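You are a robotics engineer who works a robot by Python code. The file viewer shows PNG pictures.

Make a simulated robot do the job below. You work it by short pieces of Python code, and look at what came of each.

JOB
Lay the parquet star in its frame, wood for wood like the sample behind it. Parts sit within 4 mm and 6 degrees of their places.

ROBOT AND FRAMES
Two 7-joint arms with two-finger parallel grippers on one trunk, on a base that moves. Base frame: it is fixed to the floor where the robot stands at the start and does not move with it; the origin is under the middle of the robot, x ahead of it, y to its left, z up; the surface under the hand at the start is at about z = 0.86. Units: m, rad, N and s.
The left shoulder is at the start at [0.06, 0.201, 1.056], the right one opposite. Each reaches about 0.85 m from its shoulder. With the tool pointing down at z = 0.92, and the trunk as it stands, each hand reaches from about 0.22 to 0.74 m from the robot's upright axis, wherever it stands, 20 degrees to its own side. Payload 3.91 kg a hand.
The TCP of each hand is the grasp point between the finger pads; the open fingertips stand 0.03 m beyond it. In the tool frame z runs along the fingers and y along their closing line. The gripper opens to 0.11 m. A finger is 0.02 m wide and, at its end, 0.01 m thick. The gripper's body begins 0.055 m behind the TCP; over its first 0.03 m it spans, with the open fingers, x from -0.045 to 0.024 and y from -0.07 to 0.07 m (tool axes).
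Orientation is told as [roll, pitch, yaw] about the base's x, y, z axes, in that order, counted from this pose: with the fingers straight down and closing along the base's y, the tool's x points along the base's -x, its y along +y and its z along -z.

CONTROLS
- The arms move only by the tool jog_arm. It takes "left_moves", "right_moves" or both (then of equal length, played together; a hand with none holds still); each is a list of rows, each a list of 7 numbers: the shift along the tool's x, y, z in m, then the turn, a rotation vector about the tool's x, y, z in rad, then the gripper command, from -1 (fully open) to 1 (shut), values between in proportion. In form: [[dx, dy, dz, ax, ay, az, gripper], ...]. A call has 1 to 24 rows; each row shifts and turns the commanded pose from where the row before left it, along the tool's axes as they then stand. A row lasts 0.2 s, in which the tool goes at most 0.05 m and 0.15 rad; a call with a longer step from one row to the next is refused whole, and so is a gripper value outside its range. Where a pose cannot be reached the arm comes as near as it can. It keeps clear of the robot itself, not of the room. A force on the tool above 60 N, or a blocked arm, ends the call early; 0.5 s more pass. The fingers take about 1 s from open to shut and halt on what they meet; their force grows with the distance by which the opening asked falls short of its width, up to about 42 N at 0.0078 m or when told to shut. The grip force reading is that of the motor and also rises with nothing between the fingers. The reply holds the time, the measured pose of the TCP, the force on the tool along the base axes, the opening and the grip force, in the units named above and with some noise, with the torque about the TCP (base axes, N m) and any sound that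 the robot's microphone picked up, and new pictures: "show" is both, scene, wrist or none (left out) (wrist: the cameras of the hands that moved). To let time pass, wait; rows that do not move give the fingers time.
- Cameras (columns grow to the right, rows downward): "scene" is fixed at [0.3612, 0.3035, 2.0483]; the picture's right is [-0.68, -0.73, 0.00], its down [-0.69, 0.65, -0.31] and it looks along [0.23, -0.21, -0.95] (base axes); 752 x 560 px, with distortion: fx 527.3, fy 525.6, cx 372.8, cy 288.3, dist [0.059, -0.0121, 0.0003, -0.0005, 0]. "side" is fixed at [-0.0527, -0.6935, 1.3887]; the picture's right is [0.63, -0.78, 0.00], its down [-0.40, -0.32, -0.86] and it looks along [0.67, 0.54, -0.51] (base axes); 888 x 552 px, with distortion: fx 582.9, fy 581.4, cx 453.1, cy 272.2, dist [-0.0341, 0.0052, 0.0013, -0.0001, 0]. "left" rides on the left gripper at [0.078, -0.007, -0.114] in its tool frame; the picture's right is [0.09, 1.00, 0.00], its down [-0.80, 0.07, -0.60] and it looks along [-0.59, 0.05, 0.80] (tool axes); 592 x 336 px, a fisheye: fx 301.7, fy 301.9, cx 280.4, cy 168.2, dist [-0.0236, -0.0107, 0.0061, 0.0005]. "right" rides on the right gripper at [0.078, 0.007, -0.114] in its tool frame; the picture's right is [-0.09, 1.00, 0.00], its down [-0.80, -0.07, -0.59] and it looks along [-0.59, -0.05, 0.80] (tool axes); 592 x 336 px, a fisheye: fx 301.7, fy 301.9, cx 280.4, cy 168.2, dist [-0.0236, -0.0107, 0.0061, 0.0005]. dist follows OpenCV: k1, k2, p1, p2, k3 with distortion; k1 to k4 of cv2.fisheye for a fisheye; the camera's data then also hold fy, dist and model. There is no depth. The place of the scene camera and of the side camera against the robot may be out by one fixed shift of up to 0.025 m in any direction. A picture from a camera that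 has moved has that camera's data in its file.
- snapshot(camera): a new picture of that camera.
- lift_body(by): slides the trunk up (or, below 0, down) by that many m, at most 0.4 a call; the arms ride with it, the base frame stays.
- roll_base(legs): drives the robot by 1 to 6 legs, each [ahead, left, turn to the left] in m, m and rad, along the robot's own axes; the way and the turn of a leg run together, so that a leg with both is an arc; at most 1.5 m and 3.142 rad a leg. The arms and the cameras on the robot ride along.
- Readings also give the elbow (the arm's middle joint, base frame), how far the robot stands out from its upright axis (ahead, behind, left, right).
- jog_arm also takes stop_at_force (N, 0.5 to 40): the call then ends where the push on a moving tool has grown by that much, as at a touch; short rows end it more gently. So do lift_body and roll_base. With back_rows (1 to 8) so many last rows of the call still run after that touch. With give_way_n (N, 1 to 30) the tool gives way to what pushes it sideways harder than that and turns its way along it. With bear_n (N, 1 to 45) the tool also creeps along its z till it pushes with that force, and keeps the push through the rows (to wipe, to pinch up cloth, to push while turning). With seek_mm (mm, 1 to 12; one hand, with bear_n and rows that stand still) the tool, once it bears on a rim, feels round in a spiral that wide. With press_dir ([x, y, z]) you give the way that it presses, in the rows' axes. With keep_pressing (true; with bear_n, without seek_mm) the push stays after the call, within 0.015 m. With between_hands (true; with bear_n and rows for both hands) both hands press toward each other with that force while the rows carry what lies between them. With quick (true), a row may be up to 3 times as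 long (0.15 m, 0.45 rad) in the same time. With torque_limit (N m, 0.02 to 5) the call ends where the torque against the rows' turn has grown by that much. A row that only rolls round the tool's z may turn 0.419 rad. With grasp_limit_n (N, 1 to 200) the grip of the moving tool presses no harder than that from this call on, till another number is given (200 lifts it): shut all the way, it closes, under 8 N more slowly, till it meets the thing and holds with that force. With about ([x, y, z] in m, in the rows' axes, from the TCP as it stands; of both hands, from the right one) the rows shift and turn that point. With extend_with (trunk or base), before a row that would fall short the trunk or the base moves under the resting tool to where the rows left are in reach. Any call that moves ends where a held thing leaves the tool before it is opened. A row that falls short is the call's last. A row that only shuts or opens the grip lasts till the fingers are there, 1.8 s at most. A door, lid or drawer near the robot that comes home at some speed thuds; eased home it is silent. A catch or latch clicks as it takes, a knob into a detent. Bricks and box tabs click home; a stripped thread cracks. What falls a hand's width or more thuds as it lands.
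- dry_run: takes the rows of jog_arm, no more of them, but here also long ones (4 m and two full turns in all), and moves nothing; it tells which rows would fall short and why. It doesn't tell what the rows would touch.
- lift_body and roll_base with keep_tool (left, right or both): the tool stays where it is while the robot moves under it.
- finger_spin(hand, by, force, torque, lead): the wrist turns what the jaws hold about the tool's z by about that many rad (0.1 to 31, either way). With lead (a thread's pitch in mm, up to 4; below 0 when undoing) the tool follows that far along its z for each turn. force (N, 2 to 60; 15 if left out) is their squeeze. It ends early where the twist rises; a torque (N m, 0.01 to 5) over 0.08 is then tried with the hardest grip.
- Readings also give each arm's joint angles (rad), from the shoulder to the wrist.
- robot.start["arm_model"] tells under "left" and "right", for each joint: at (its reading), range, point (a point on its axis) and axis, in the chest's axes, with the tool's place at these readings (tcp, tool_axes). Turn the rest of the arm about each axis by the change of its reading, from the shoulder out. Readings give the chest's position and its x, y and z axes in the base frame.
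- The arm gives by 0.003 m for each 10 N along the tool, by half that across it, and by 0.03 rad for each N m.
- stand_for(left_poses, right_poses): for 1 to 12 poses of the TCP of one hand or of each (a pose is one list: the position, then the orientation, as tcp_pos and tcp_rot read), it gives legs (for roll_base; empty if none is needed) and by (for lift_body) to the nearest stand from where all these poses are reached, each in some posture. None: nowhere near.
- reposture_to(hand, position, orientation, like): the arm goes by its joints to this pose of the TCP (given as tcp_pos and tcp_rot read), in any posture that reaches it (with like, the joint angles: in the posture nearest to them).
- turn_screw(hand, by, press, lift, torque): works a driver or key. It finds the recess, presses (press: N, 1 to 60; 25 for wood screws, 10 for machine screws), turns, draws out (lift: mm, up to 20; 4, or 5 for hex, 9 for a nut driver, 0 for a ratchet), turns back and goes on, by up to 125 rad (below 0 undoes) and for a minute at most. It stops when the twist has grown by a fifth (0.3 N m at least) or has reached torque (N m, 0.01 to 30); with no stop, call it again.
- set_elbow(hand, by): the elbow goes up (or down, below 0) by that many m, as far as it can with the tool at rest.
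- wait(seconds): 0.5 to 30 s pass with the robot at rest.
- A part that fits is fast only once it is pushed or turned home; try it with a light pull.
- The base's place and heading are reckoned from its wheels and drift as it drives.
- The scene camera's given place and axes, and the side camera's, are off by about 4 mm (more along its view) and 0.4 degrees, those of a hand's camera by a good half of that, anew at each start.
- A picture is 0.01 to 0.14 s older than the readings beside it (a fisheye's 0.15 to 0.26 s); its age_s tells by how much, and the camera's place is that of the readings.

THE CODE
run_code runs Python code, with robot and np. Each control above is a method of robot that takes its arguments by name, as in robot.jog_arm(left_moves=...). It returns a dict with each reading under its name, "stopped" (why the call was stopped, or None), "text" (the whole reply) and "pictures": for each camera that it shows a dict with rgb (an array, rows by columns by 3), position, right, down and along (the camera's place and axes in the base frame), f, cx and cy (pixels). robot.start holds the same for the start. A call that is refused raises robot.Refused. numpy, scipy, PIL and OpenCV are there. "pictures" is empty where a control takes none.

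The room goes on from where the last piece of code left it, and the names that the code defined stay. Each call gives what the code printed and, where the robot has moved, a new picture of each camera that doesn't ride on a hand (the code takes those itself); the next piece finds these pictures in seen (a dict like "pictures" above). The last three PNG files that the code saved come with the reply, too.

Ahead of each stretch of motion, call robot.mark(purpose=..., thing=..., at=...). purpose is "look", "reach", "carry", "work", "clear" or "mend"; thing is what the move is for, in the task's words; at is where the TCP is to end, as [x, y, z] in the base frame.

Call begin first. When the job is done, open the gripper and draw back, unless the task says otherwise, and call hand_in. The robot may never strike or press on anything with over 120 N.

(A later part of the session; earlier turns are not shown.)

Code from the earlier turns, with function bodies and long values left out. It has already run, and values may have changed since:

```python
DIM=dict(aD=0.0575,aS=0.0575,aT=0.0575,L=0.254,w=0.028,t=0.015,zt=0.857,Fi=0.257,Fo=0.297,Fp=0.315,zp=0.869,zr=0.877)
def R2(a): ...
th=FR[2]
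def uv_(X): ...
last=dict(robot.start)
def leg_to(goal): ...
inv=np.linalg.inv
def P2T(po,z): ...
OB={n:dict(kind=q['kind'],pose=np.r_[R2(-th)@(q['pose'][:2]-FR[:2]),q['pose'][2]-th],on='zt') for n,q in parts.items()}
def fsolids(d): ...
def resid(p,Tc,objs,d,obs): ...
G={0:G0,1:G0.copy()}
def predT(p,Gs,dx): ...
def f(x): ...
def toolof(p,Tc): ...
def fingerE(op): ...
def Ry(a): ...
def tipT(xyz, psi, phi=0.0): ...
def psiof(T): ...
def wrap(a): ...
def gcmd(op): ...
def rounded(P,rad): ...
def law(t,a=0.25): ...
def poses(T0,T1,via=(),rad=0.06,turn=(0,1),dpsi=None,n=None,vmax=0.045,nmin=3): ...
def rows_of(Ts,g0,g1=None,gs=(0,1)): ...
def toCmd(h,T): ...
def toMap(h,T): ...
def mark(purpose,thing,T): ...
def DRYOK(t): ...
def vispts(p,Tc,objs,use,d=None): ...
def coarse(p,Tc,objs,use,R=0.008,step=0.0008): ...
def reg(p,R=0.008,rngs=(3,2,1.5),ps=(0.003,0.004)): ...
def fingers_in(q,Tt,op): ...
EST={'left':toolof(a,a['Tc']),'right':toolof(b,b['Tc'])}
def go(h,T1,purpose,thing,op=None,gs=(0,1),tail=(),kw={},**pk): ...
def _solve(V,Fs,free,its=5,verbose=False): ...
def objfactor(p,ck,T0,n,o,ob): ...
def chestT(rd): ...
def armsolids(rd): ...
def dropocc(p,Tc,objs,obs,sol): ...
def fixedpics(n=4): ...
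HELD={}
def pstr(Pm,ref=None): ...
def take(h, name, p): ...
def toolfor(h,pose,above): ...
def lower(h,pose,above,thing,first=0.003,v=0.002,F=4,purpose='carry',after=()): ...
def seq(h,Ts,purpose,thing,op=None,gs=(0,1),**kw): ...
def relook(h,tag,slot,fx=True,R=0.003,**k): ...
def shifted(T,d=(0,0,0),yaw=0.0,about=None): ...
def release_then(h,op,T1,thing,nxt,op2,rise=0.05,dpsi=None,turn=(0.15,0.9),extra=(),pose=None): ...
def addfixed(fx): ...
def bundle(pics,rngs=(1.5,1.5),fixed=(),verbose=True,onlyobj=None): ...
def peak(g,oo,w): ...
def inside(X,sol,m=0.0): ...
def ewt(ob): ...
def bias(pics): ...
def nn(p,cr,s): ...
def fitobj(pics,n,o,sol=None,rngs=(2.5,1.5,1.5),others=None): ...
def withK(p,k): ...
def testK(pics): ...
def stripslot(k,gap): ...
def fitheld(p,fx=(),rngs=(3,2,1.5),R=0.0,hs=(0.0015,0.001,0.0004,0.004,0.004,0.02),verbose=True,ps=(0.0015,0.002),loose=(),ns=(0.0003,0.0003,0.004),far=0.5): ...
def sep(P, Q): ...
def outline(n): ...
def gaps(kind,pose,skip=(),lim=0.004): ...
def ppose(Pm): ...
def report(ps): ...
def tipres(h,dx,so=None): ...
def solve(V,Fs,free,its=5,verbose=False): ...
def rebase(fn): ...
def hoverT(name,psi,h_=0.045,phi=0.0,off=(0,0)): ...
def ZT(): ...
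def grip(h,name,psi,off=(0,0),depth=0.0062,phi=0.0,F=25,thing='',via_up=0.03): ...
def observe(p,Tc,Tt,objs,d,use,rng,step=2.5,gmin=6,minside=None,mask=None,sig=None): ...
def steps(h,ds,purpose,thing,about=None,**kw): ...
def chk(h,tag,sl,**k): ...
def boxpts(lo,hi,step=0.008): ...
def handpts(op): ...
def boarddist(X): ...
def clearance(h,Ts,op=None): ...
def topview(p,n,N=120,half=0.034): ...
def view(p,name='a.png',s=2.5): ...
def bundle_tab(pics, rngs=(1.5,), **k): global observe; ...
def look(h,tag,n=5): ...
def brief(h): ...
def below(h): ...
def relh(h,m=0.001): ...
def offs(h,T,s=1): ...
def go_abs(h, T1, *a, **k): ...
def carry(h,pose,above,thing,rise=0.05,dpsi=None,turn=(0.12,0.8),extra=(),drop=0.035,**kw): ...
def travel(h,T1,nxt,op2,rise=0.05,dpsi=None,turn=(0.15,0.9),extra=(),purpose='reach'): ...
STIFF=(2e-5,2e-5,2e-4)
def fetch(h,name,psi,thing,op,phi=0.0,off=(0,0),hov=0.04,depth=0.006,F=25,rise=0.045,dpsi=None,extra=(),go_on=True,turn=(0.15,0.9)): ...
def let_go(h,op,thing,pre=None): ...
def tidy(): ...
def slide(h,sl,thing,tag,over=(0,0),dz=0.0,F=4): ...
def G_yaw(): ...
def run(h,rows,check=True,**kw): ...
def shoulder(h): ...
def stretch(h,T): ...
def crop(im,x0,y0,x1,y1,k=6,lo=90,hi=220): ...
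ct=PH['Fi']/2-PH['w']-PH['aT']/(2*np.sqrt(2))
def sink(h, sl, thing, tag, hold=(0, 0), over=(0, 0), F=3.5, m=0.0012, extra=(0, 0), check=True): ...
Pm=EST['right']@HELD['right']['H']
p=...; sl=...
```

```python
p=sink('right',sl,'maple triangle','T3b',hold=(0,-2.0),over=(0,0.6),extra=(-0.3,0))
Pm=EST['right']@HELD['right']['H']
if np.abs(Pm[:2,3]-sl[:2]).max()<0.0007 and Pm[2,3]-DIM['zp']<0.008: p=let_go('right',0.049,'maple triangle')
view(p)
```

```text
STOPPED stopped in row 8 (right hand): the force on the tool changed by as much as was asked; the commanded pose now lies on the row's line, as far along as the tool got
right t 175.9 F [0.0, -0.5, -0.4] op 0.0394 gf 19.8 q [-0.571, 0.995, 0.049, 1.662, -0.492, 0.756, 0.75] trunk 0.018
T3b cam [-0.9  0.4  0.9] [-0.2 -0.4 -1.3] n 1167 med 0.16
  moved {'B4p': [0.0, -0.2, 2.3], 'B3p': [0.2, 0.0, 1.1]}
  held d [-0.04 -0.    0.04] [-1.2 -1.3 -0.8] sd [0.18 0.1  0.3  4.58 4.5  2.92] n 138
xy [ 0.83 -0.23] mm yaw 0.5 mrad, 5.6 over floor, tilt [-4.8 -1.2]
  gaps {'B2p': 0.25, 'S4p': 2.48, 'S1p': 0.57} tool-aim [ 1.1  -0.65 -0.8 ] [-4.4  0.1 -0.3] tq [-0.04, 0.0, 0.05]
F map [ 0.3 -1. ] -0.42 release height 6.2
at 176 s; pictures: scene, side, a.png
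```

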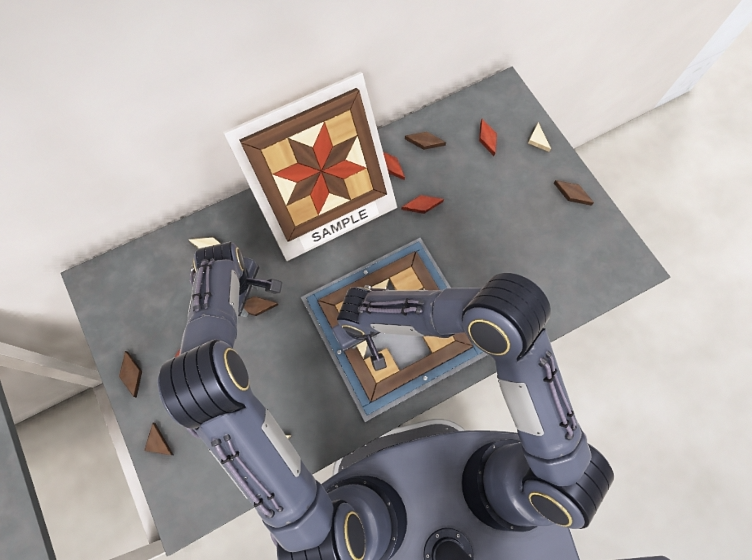

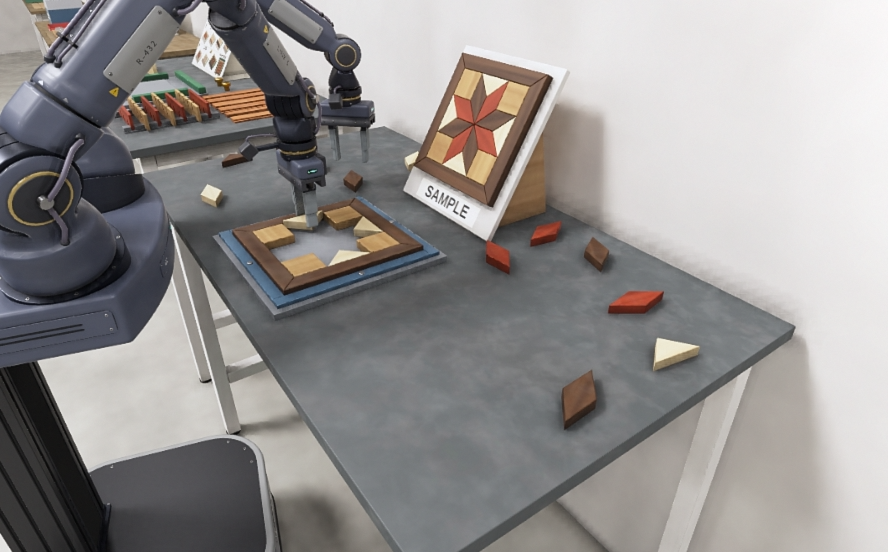

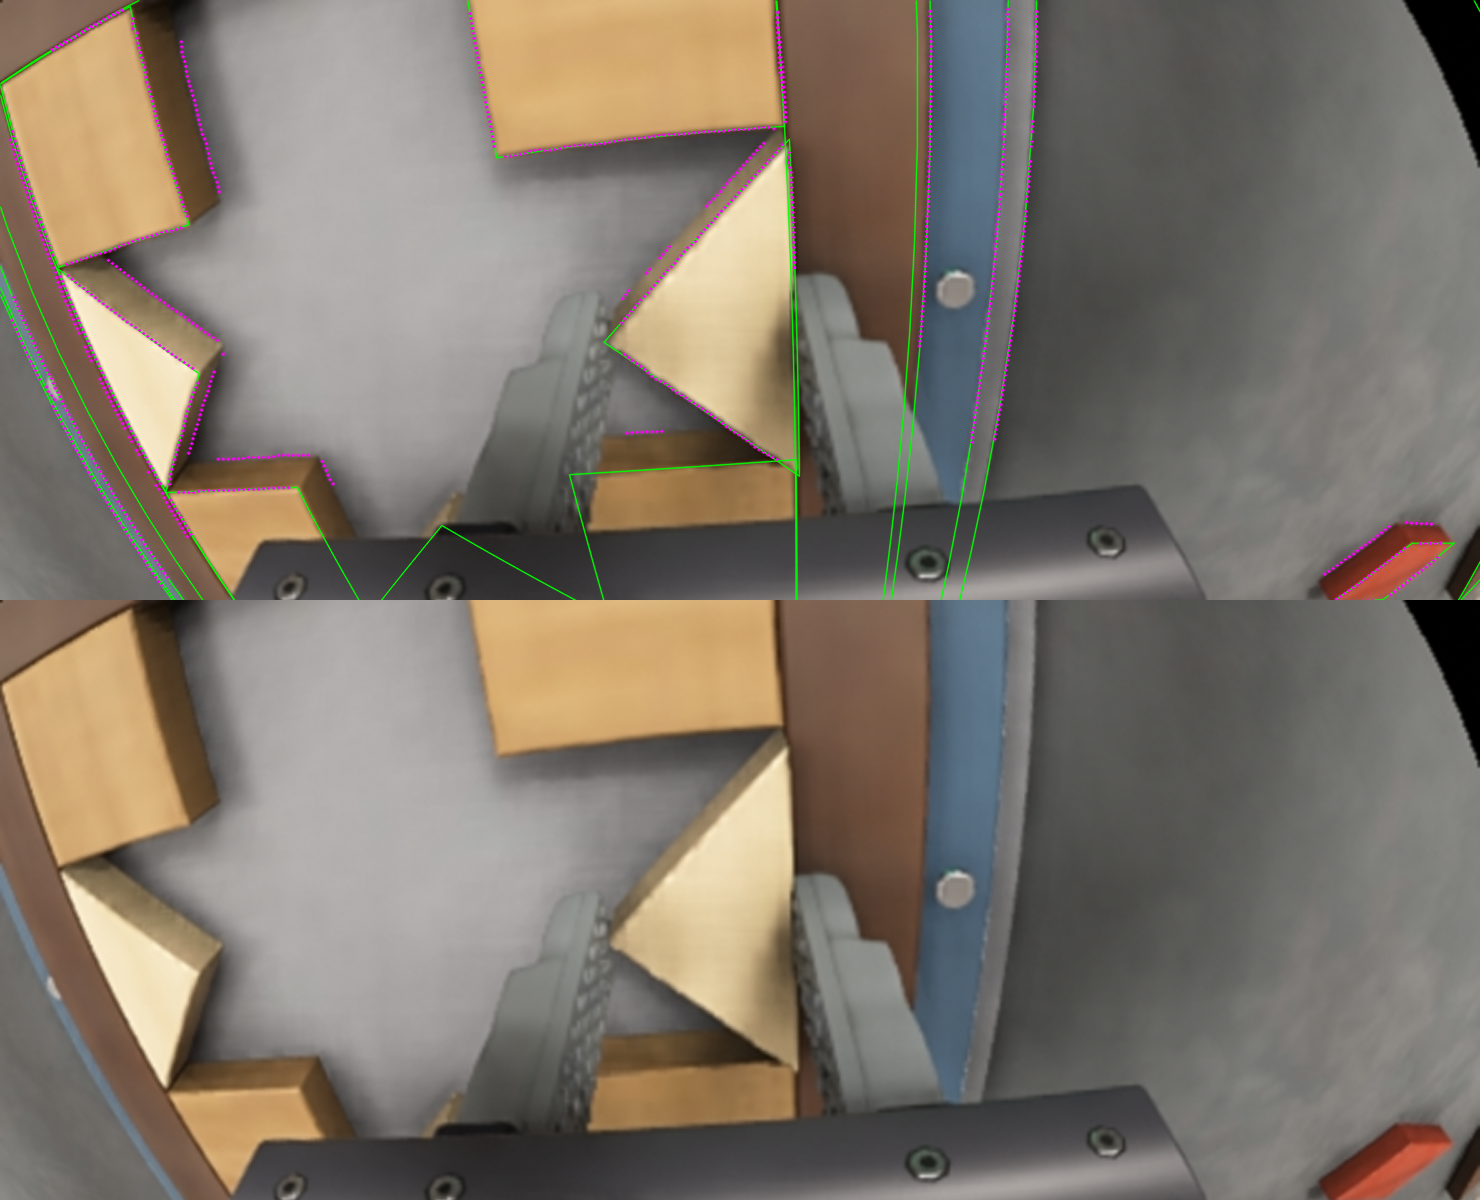

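```python
p=let_go('right',0.049,'maple triangle',pre=(-0.6,0,0));view(p)
for n in ('R2','R3','R4','K3','K4','T4','K1','K2','R1'): print(n,(OB[n]['pose'][:2]*1e3).round(1),np.degrees(OB[n]['pose'][2]).round(1))
```

```text
right t 177.4 F [-0.1, -0.2, -0.3] op 0.0494 gf 0.0 q [-0.571, 0.993, 0.049, 1.662, -0.49, 0.757, 0.75] trunk 0.018
relT3p cam [0.4 0.2 0.4] [-0.4  0.6  0.1] n 1247 med 0.19
  moved {'B4p': [0.0, -0.3, 4.3], 'T3p': [0.6, -1.6, -16.9]}
T3p at [    0.83    78.1  -3157.98] {'B2p': 1.27, 'S4p': 2.83, 'S1p': 0.17}
R2 [ 233.8 -208.4] 73.2
R3 [ 369.1 -191.5] 192.8
R4 [ 319.3 -448.2] -12.8
K3 [ 387.4 -302.9] 51.0
K4 [  86.2 -548.7] 25.9
T4 [ 256.8 -551.6] -9.8
K1 [175.  562.2] -10.2
K2 [190.  259.7] 67.2
R1 [163.4 425.3] 100.3
at 178 s; pictures: scene, side, a.png
```

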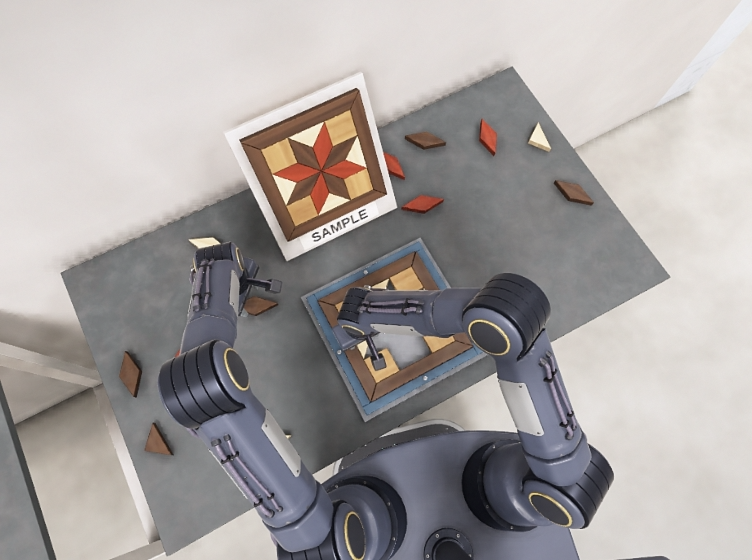

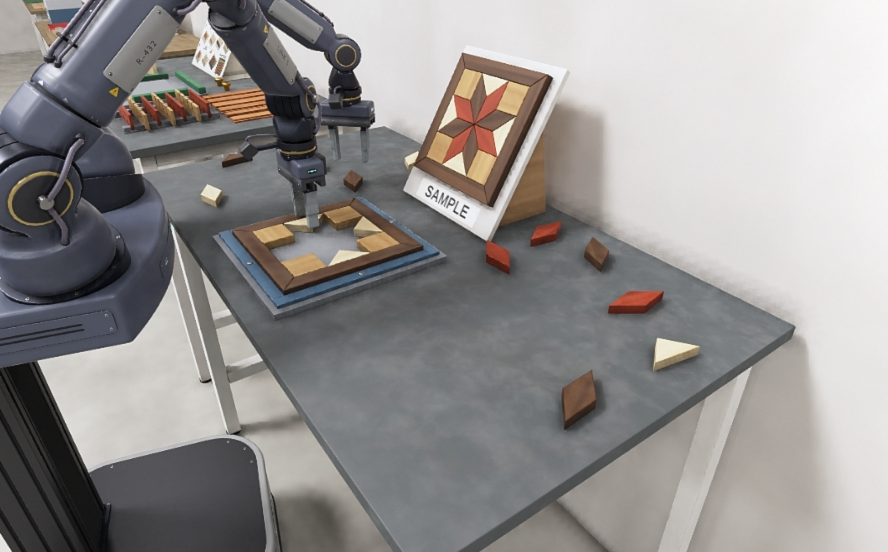

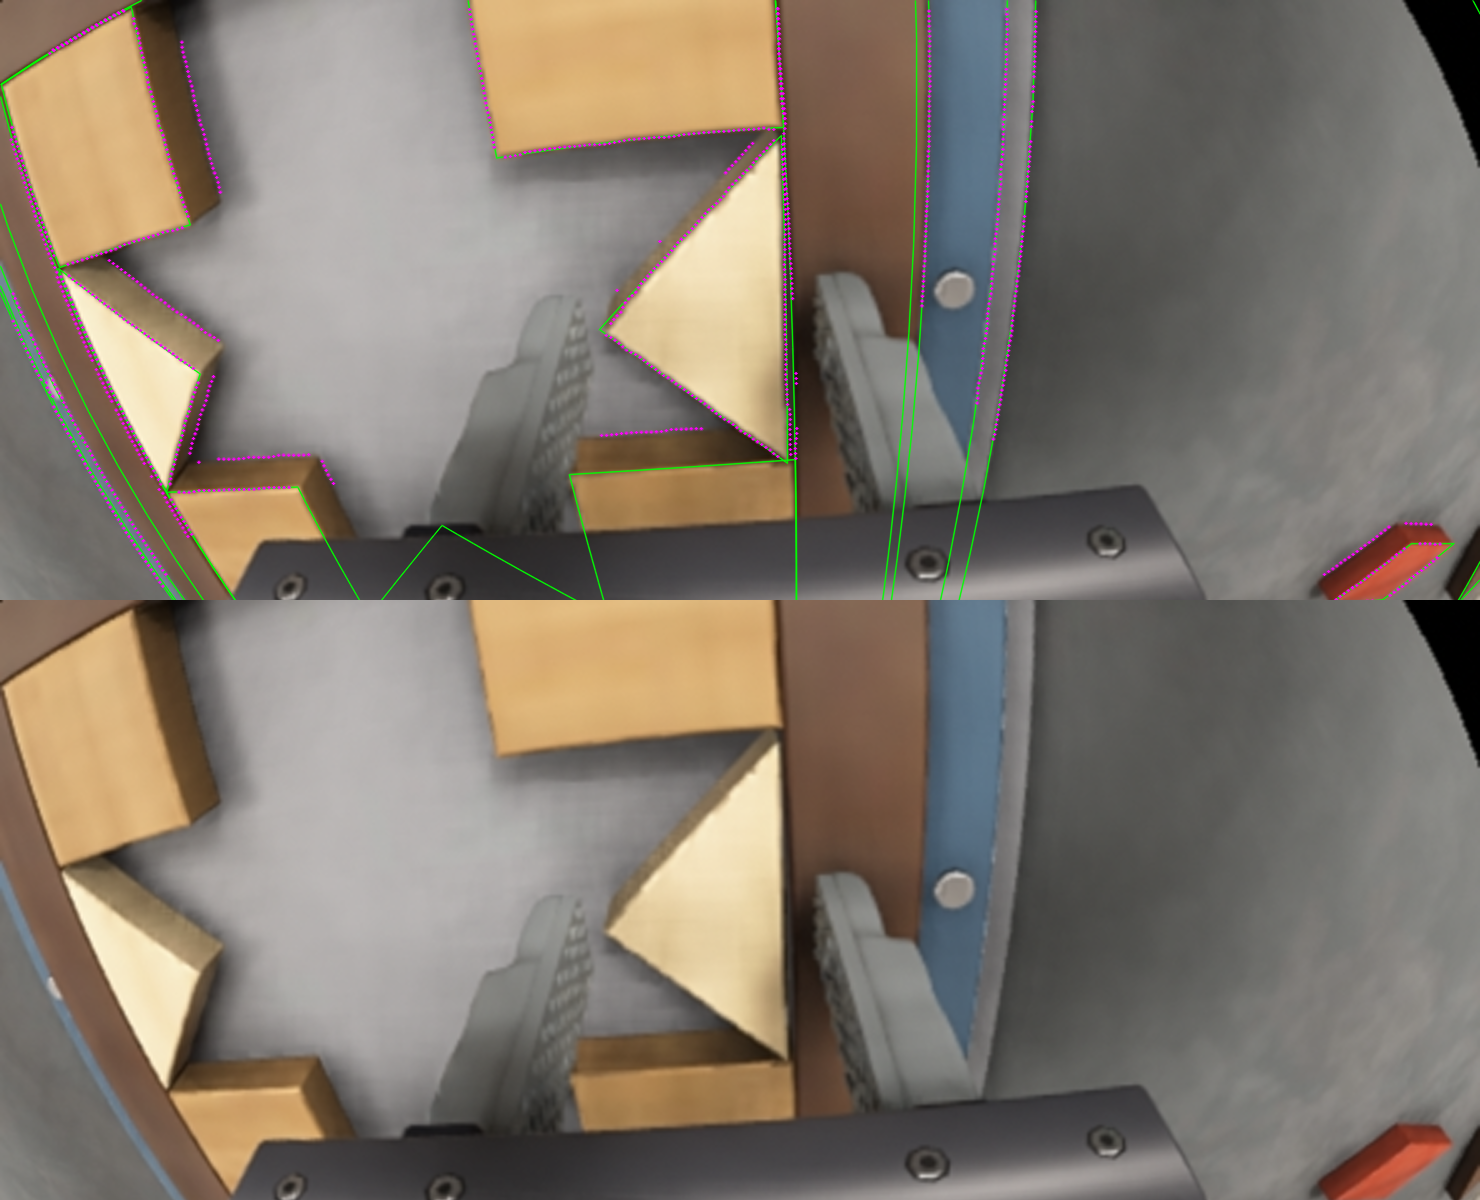

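```python
tidy();OB['B4p']['pose']=np.array([0.0,-0.11498,0.0])
b=np.array(last['robot x, y, heading']);print(b,uv_(b[None,:2]),np.degrees(b[2]-th))
goal=np.r_[R2(th)@[0.083,0.09],th+np.radians(15)];print(leg_to(goal))
Bn=P2T(b,0.0);Bg=P2T(goal,0.0);Mv=inv(G[1])@Bg@inv(Bn)@G[1]   # how the drive moves things, in the map
for h in ('left','right'): print(h,(Mv@np.r_[shoulder(h),1])[:3].round(3))
sh2=(Mv@np.r_[shoulder('right'),1])[:3]
def str2(T): return round(float(np.linalg.norm(T[:3,3]-T[:3,2]*0.205-sh2)),3)
for n,ps,phi in (('T4',-9.8,0),('R3',35.3,26),('K3',28.5,16),('R4',9.7,3),('R4',-35.3,3),('R2',50.7,0),('K4',3.4,0)):
    T=hoverT(n,np.radians(ps),0.04,np.radians(phi));Tg=hoverT(n,np.radians(ps),-0.005,np.radians(phi));print(n,str2(T),str2(Tg),clearance('right',[T,Tg],0.056).round(3))
Tp=inv(Mv)@hoverT('T4',np.radians(-9.8),0.06);print(Tp[:3,3],np.degrees(psiof(Tp)),clearance('right',[Tp],0.056))
print('left hand now would go to',(Mv@EST['left'])[:3,3])
```

```text
[ 0.173   0.3127 -0.52  ] [[0.08354155 0.34746381]] -14.359577016106758
([-0.0020022659482977164, -0.2602952296260124, 0.5124212859239152], array([0.018, 0.03 , 0.036, 0.042, 0.044, 0.044, 0.044, 0.041, 0.036, 0.029, 0.018]))
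left [-0.409  0.079  1.128]
right [-0.307 -0.311  1.128]
T4 0.614 0.614 [0.351 0.347]
R3 0.595 0.597 [0.013 0.005]
K3 0.638 0.639 [0.104 0.107]
R4 0.631 0.63 [0.239 0.239]
R4 0.631 0.631 [0.234 0.226]
R2 0.551 0.551 [0.061 0.044]
K4 0.461 0.46 [0.395 0.384]
[-0.03431916 -0.56889945  0.96748154] -39.15957701610675 [0.47732404]
left hand now would go to [0.04620977 0.28273654 0.94868273]
at 178 s; pictures: none, as the robot has not moved
```

```python
travel('right',Tp,'maple triangle',0.056,rise=0.05,purpose='clear')
a0=OB['K2']['pose'][2];q=look('left','hovK2b');fitheld(q,R=0.004,loose=['K2'],ns=STIFF)
p=grip('left','K2',OB['K2']['pose'][2]-np.pi/8,depth=0.0056,F=25,thing='dark rhombus');view(p)
```

```text
right t 183.4 F [-0.4, 0.2, -0.4] op 0.0553 gf 0.0 q [0.581, 0.962, -0.086, 0.682, -0.227, 1.297, -0.152] trunk 0.018
hovK2b cam [ 0.3 -1.7  1.3] [-2.2 -1.2 -0.4] n 280 med 0.28
  moved {'K2': [0.2, -0.2, 0.4]}
left t 186.0 F [-0.3, 0.1, 1.2] op 0.0397 gf 23.8 q [0.038, 0.895, -0.213, 1.4, -0.246, 0.815, 1.033] trunk 0.018
gripK2 cam [ 0.1  0.  -0. ] [ 0.1  0.1 -0.3] n 230 med 0.37
  held d [ 0.   -0.03 -0.07] [ 0.9 -0.6  1.2] sd [0.18 0.1  0.32 2.95 2.94 2.27] n 158
tool-aim [0.1 0.4 0.5] moved by the grip: xy [0.48 1.27] mm yaw -8.5 mrad, -11.2 over floor, tilt [-0.9  0.1] tip in part [-0.87  0.01 10.86] op 0.0397
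at 187 s; pictures: scene, side, a.png
```

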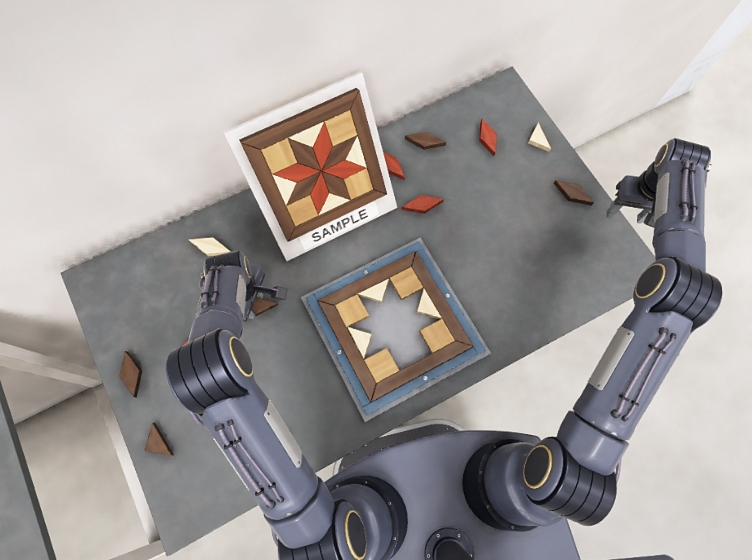

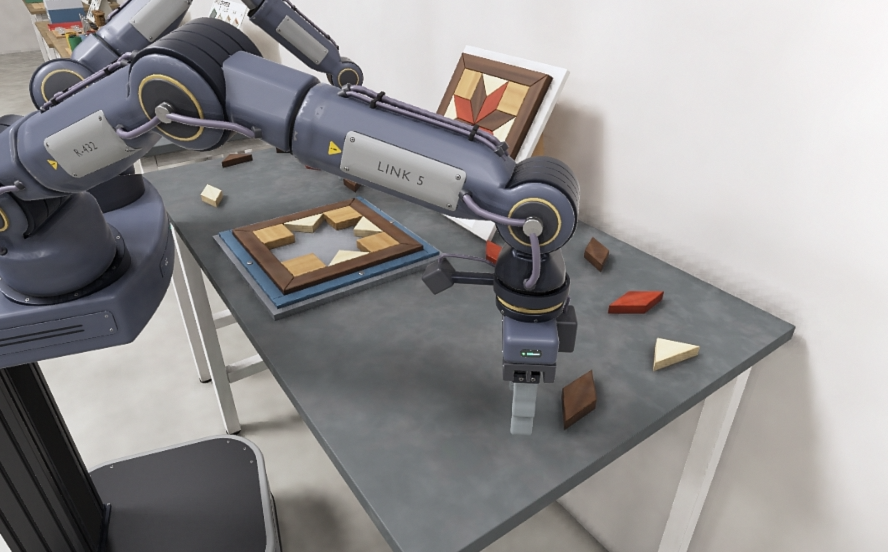

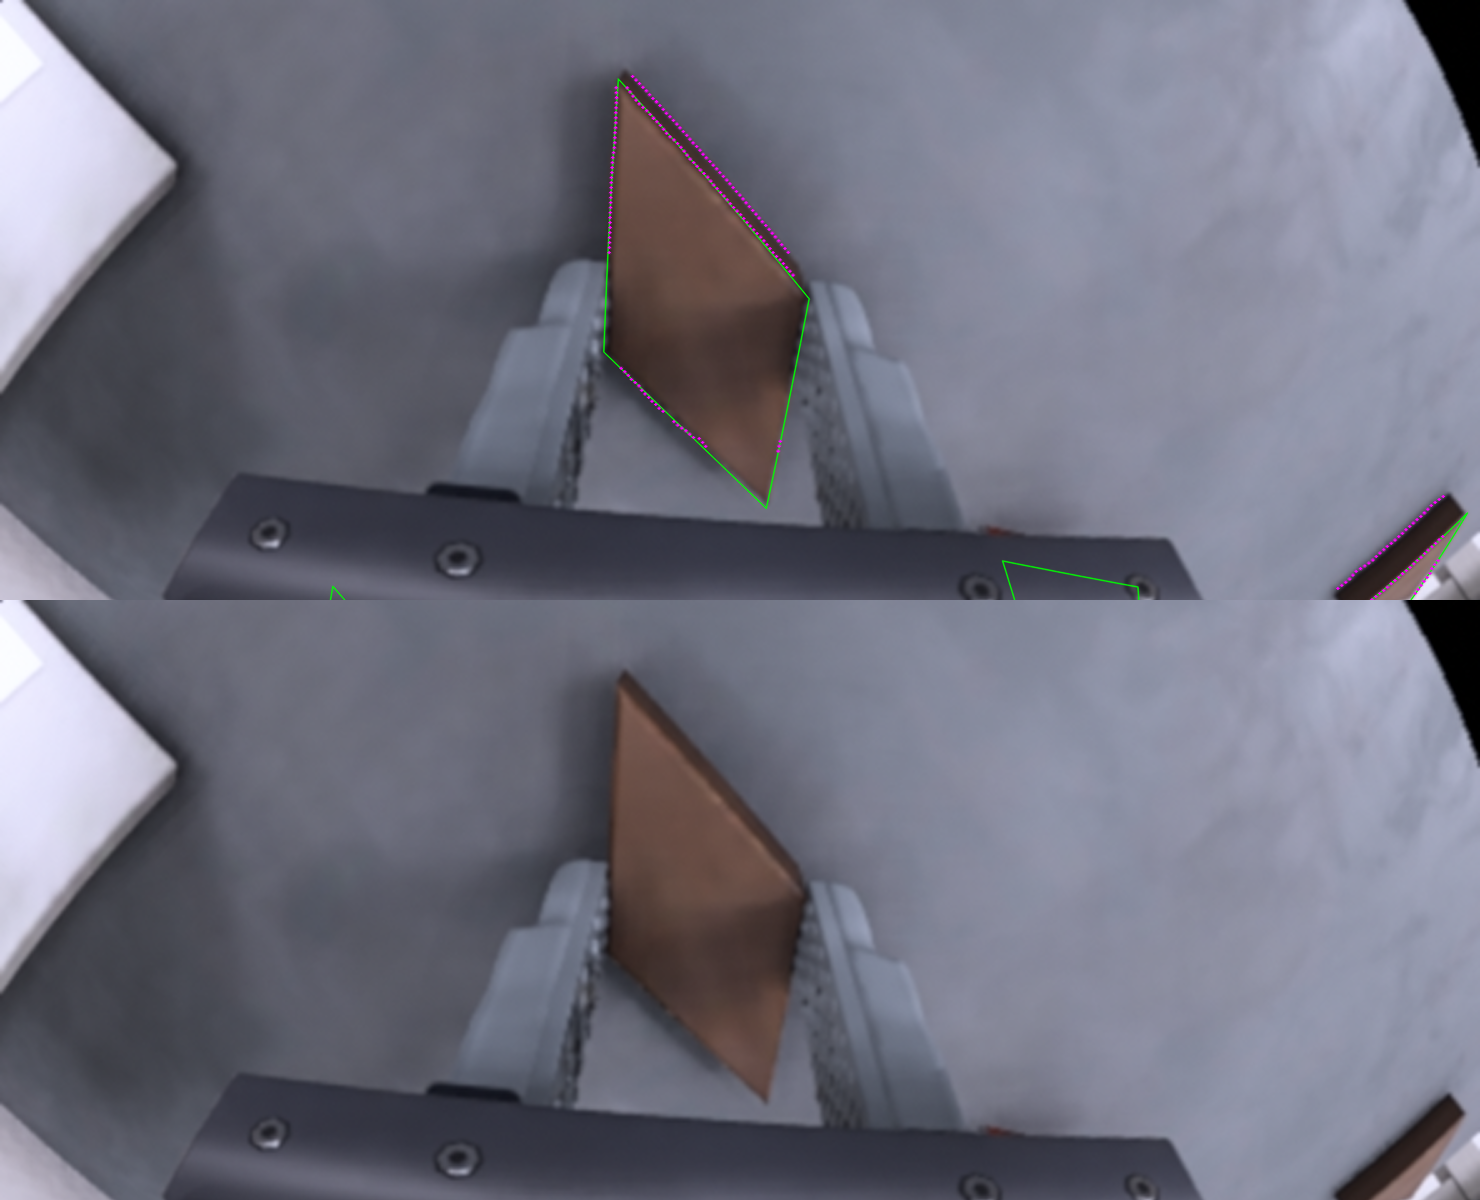

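```python
RR=0.0553
def slotD(deg,r=RR,yaw=None):
    a=np.radians(deg);return np.array([r*np.cos(a),r*np.sin(a),a if yaw is None else np.radians(yaw)])
sl=slotD(22.5);print(np.degrees(psiof(toolfor('left',sl,0.01))),relh('left'))
carry('left',slotD(22.5,RR-0.010),relh('left')+0.0012,'dark rhombus',rise=0.055,drop=0.035)
HA=(0.0005,0.0003,0.0005,0.008,0.008,0.008)
p=chk('left','K2a',sl,fx=False,R=0.004,hs=HA);view(p)
```

```text
0.4275334779257936 0.006196913239477974
left t 189.5 F [-0.3, -0.4, -0.1] op 0.0397 gf 23.4 q [-0.447, 0.956, -0.047, 1.609, -0.424, 0.764, 1.018] trunk 0.018
K2a cam [-0.3 -1.2 -1.7] [1.4 0.4 0.1] n 1485 med 0.25
  moved {'B4p': [-0.0, -0.1, -0.0], 'B2p': [-0.0, 0.3, -0.1], 'S1p': [-0.2, 0.2, -0.8], 'T3p': [0.2, 0.0, 1.9]}
  held d [-0.14  0.11  0.  ] [ 5.5 -2.3 -4.4] sd [0.2  0.16 0.39 6.86 6.95 3.33] n 151
xy [-6.68 -3.27] mm yaw 7.9 mrad, 6.1 over floor, tilt [-9.8  1.4]
  gaps {'T2p': 1.8} tool-aim [ 2.11  0.27 -1.27] [ 4.  -7.5  3.5] tq [-0.02, 0.01, -0.01]
at 190 s; pictures: scene, side, a.png
```

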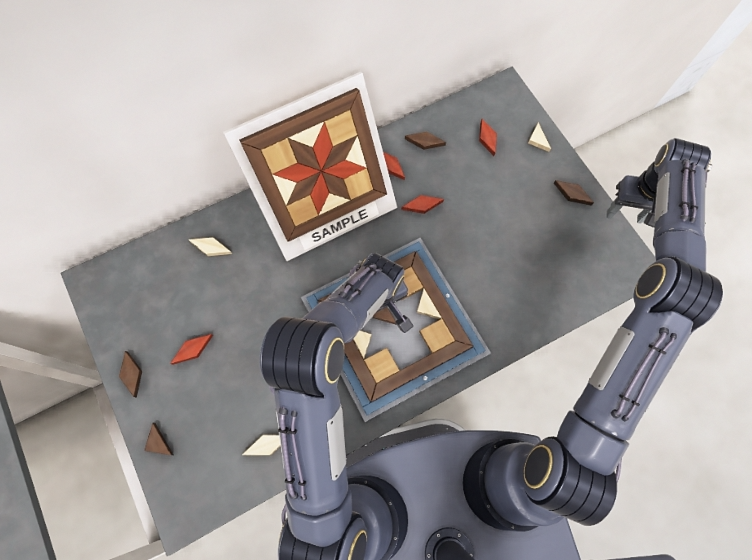

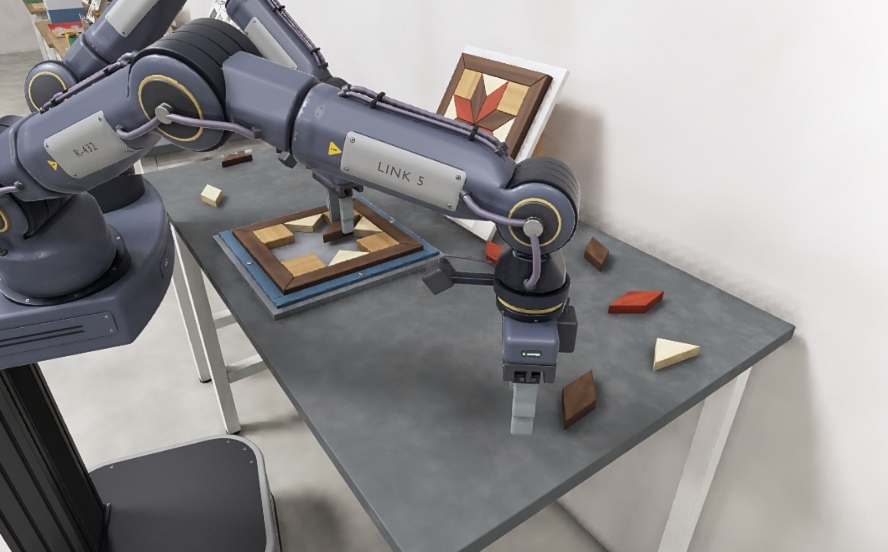

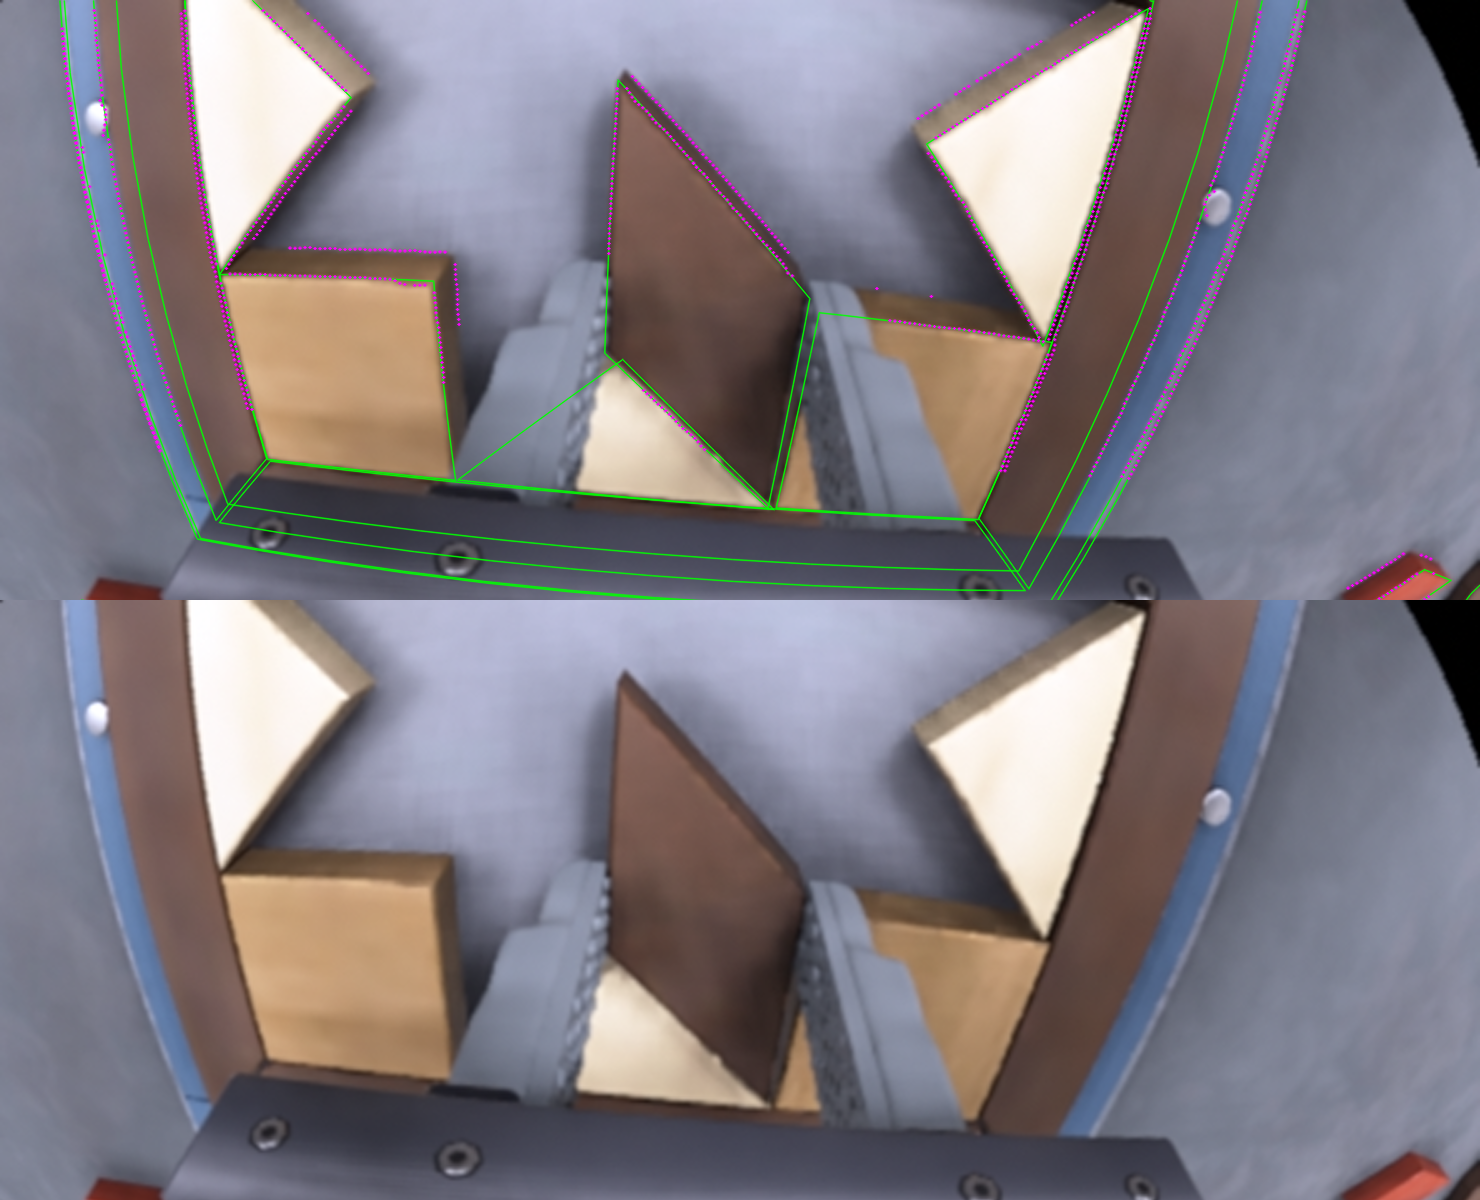

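```python
p=slide('left',sl,'dark rhombus','K2b',over=(0.4,0.4),dz=0.3,F=3.5);view(p)
```

```text
left t 191.0 F [0.0, -0.3, -0.3] op 0.0397 gf 23.3 q [-0.429, 0.955, -0.044, 1.597, -0.426, 0.775, 0.991] trunk 0.018
K2b cam [-0.7 -0.2 -0.6] [ 2.4 -0.2  0.7] n 1493 med 0.31
  moved {'S2p': [-0.1, 0.3, -0.4], 'T1p': [-0.0, 0.1, 0.7]}
  held d [-0.08 -0.08  0.24] [1.6 0.6 0.9] sd [0.16 0.1  0.28 4.56 4.53 2.04] n 153
xy [0.38 0.81] mm yaw -2.3 mrad, 6.7 over floor, tilt [-7.1  1.8]
  gaps {'B1p': -0.3, 'S1p': 0.35, 'T2p': -0.25} tool-aim [-0.02  0.43  0.52] [ 1.3  2.1 -1.3] tq [0.01, 0.0, 0.0]
F map [-0.2 -0.2] -0.23
at 192 s; pictures: scene, side, a.png
```

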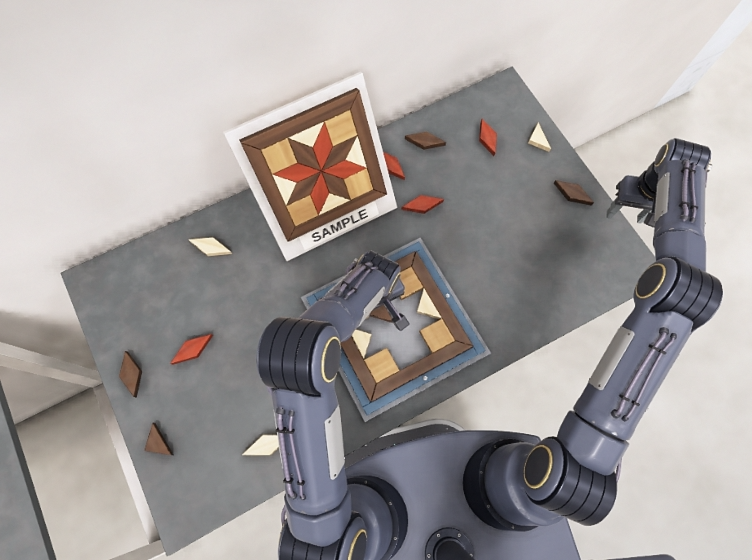

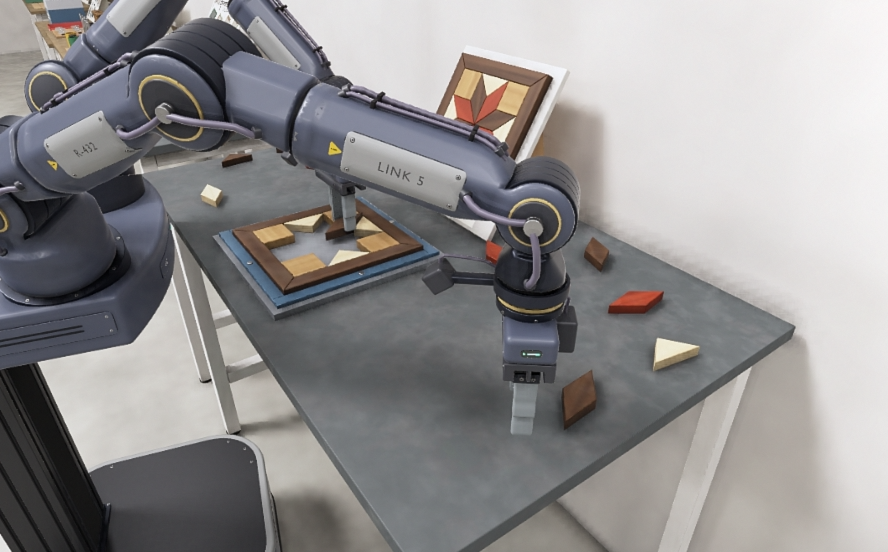

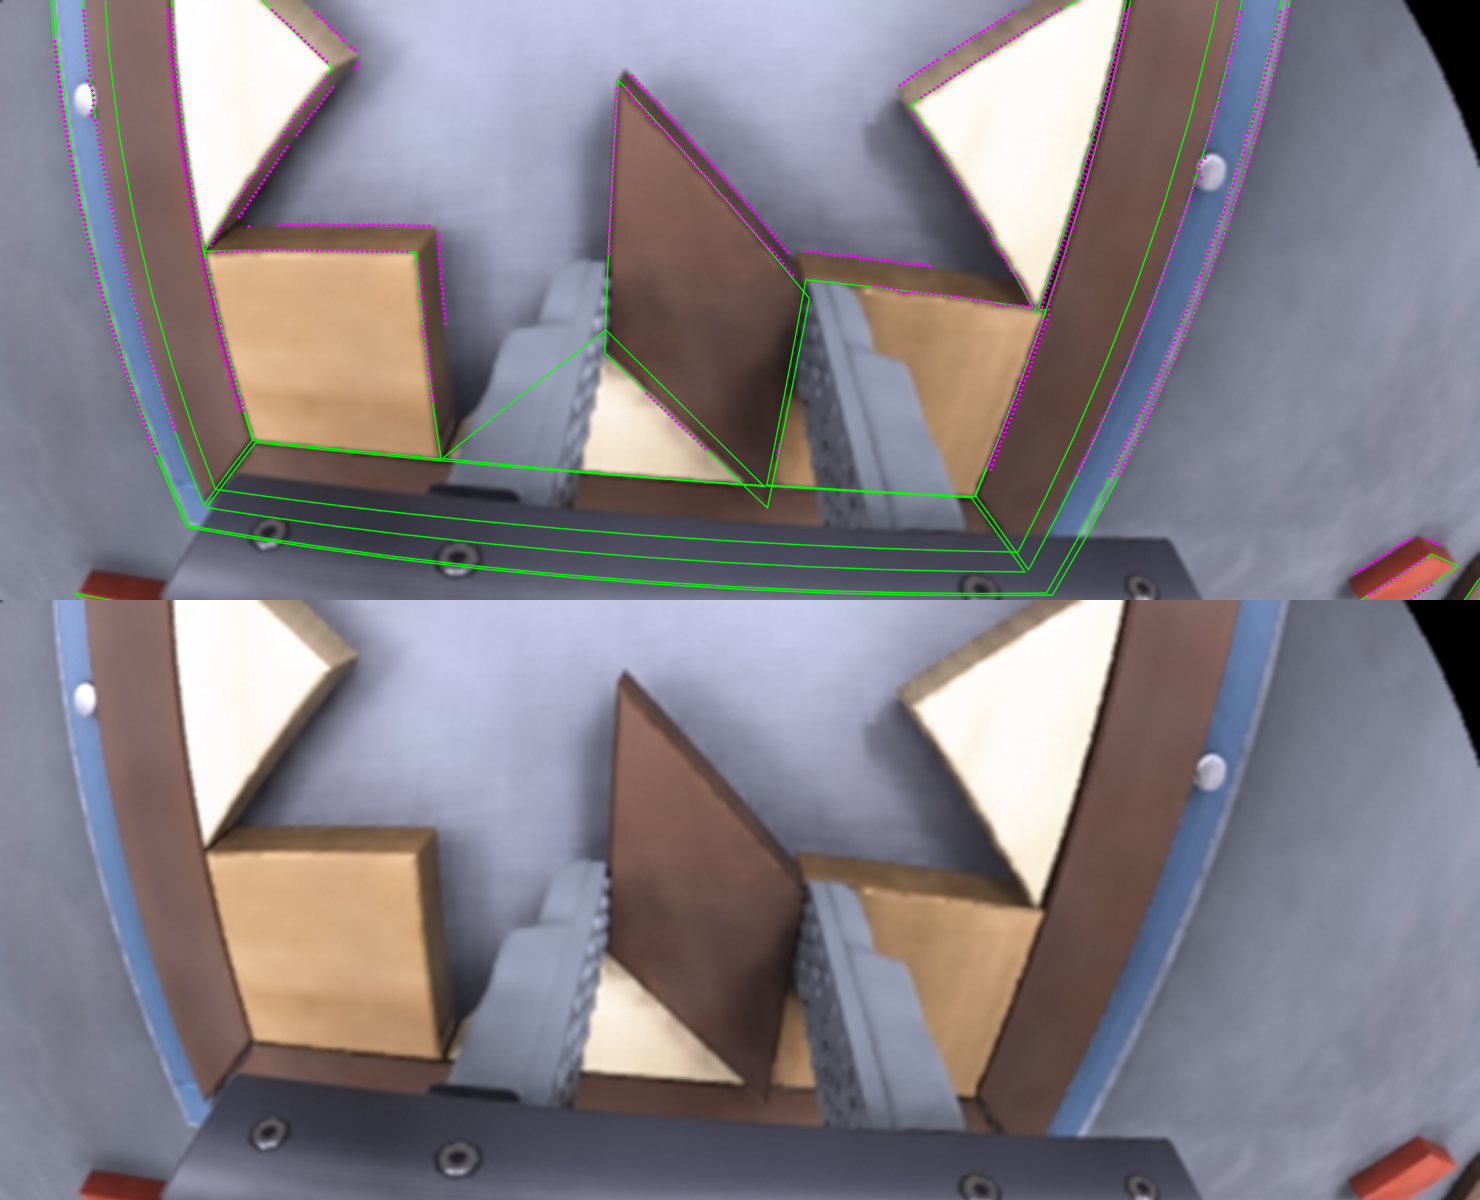

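```python
p=let_go('left',0.049,'dark rhombus',pre=(0,0,-0.5));view(p)
def state():
    for n,o in OB.items():
        if o['on']=='zp' and n[0]!='B':
            x,y,a=o['pose'];s=''
            if n[0] in 'KR':
                k=np.round((np.arctan2(y,x)-np.pi/8)/(np.pi/4))*np.pi/4+np.pi/8;rt=R2(-k)@[x,y];s='slot %.1f r %.2f t %.2f yaw %.1f'%(np.degrees(k),rt[0]*1e3,rt[1]*1e3,((a-k+np.pi/2)%np.pi-np.pi/2)*1e3)
            else: s='%.2f %.2f yaw %.1f'%(x*1e3,y*1e3,((a+np.pi/4)%(np.pi/2)-np.pi/4)*1e3)
            print(n,s,gaps(o['kind'],o['pose'],[n]))
state()
```

```text
left t 192.6 F [-0.7, -0.1, 0.3] op 0.0486 gf 0.0 q [-0.429, 0.96, -0.045, 1.593, -0.426, 0.777, 0.991] trunk 0.018
relK2p cam [ 0.1 -0.3 -1.1] [ 1.2 -0.7  0.2] n 1559 med 0.32
  moved {'B4p': [-0.0, 0.1, 1.1], 'T1p': [0.0, 0.3, 1.1], 'T3p': [0.1, 0.2, 1.9], 'K2p': [-0.4, 0.4, 9.6]}
K2p at [ 51.08  22.34 400.06] {'B1p': 0.28, 'S1p': -0.29, 'T2p': 0.03}
S2p 70.56 -70.60 yaw -2.3 {'B4p': 0.46, 'B1p': 0.87, 'T2p': 1.58, 'T1p': 1.01}
S4p -71.15 71.08 yaw 2.6 {'B3p': 1.27, 'B2p': 0.68, 'T3p': 3.08}
S3p -71.09 -70.34 yaw 3.5 {'B4p': 1.06, 'B3p': 0.56, 'T1p': 1.36}
S1p 70.76 71.58 yaw 3.3 {'B2p': 0.28, 'B1p': 0.62, 'T2p': 1.66, 'T3p': -0.29, 'K2p': -0.29}
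T2p 78.96 0.73 yaw -13.0 {'B1p': 0.56, 'S2p': 1.58, 'S1p': 1.66, 'K2p': 0.03}
T1p -0.14 -78.85 yaw 3.4 {'B4p': 0.98, 'S2p': 1.01, 'S3p': 1.36}
T3p 1.18 78.28 yaw -11.3 {'B2p': 1.66, 'S4p': 3.08, 'S1p': -0.29}
K2p slot 22.5 r 55.74 t 1.09 yaw 7.4 {'B1p': 0.28, 'S1p': -0.29, 'T2p': 0.03}
at 193 s; pictures: scene, side, a.png
```

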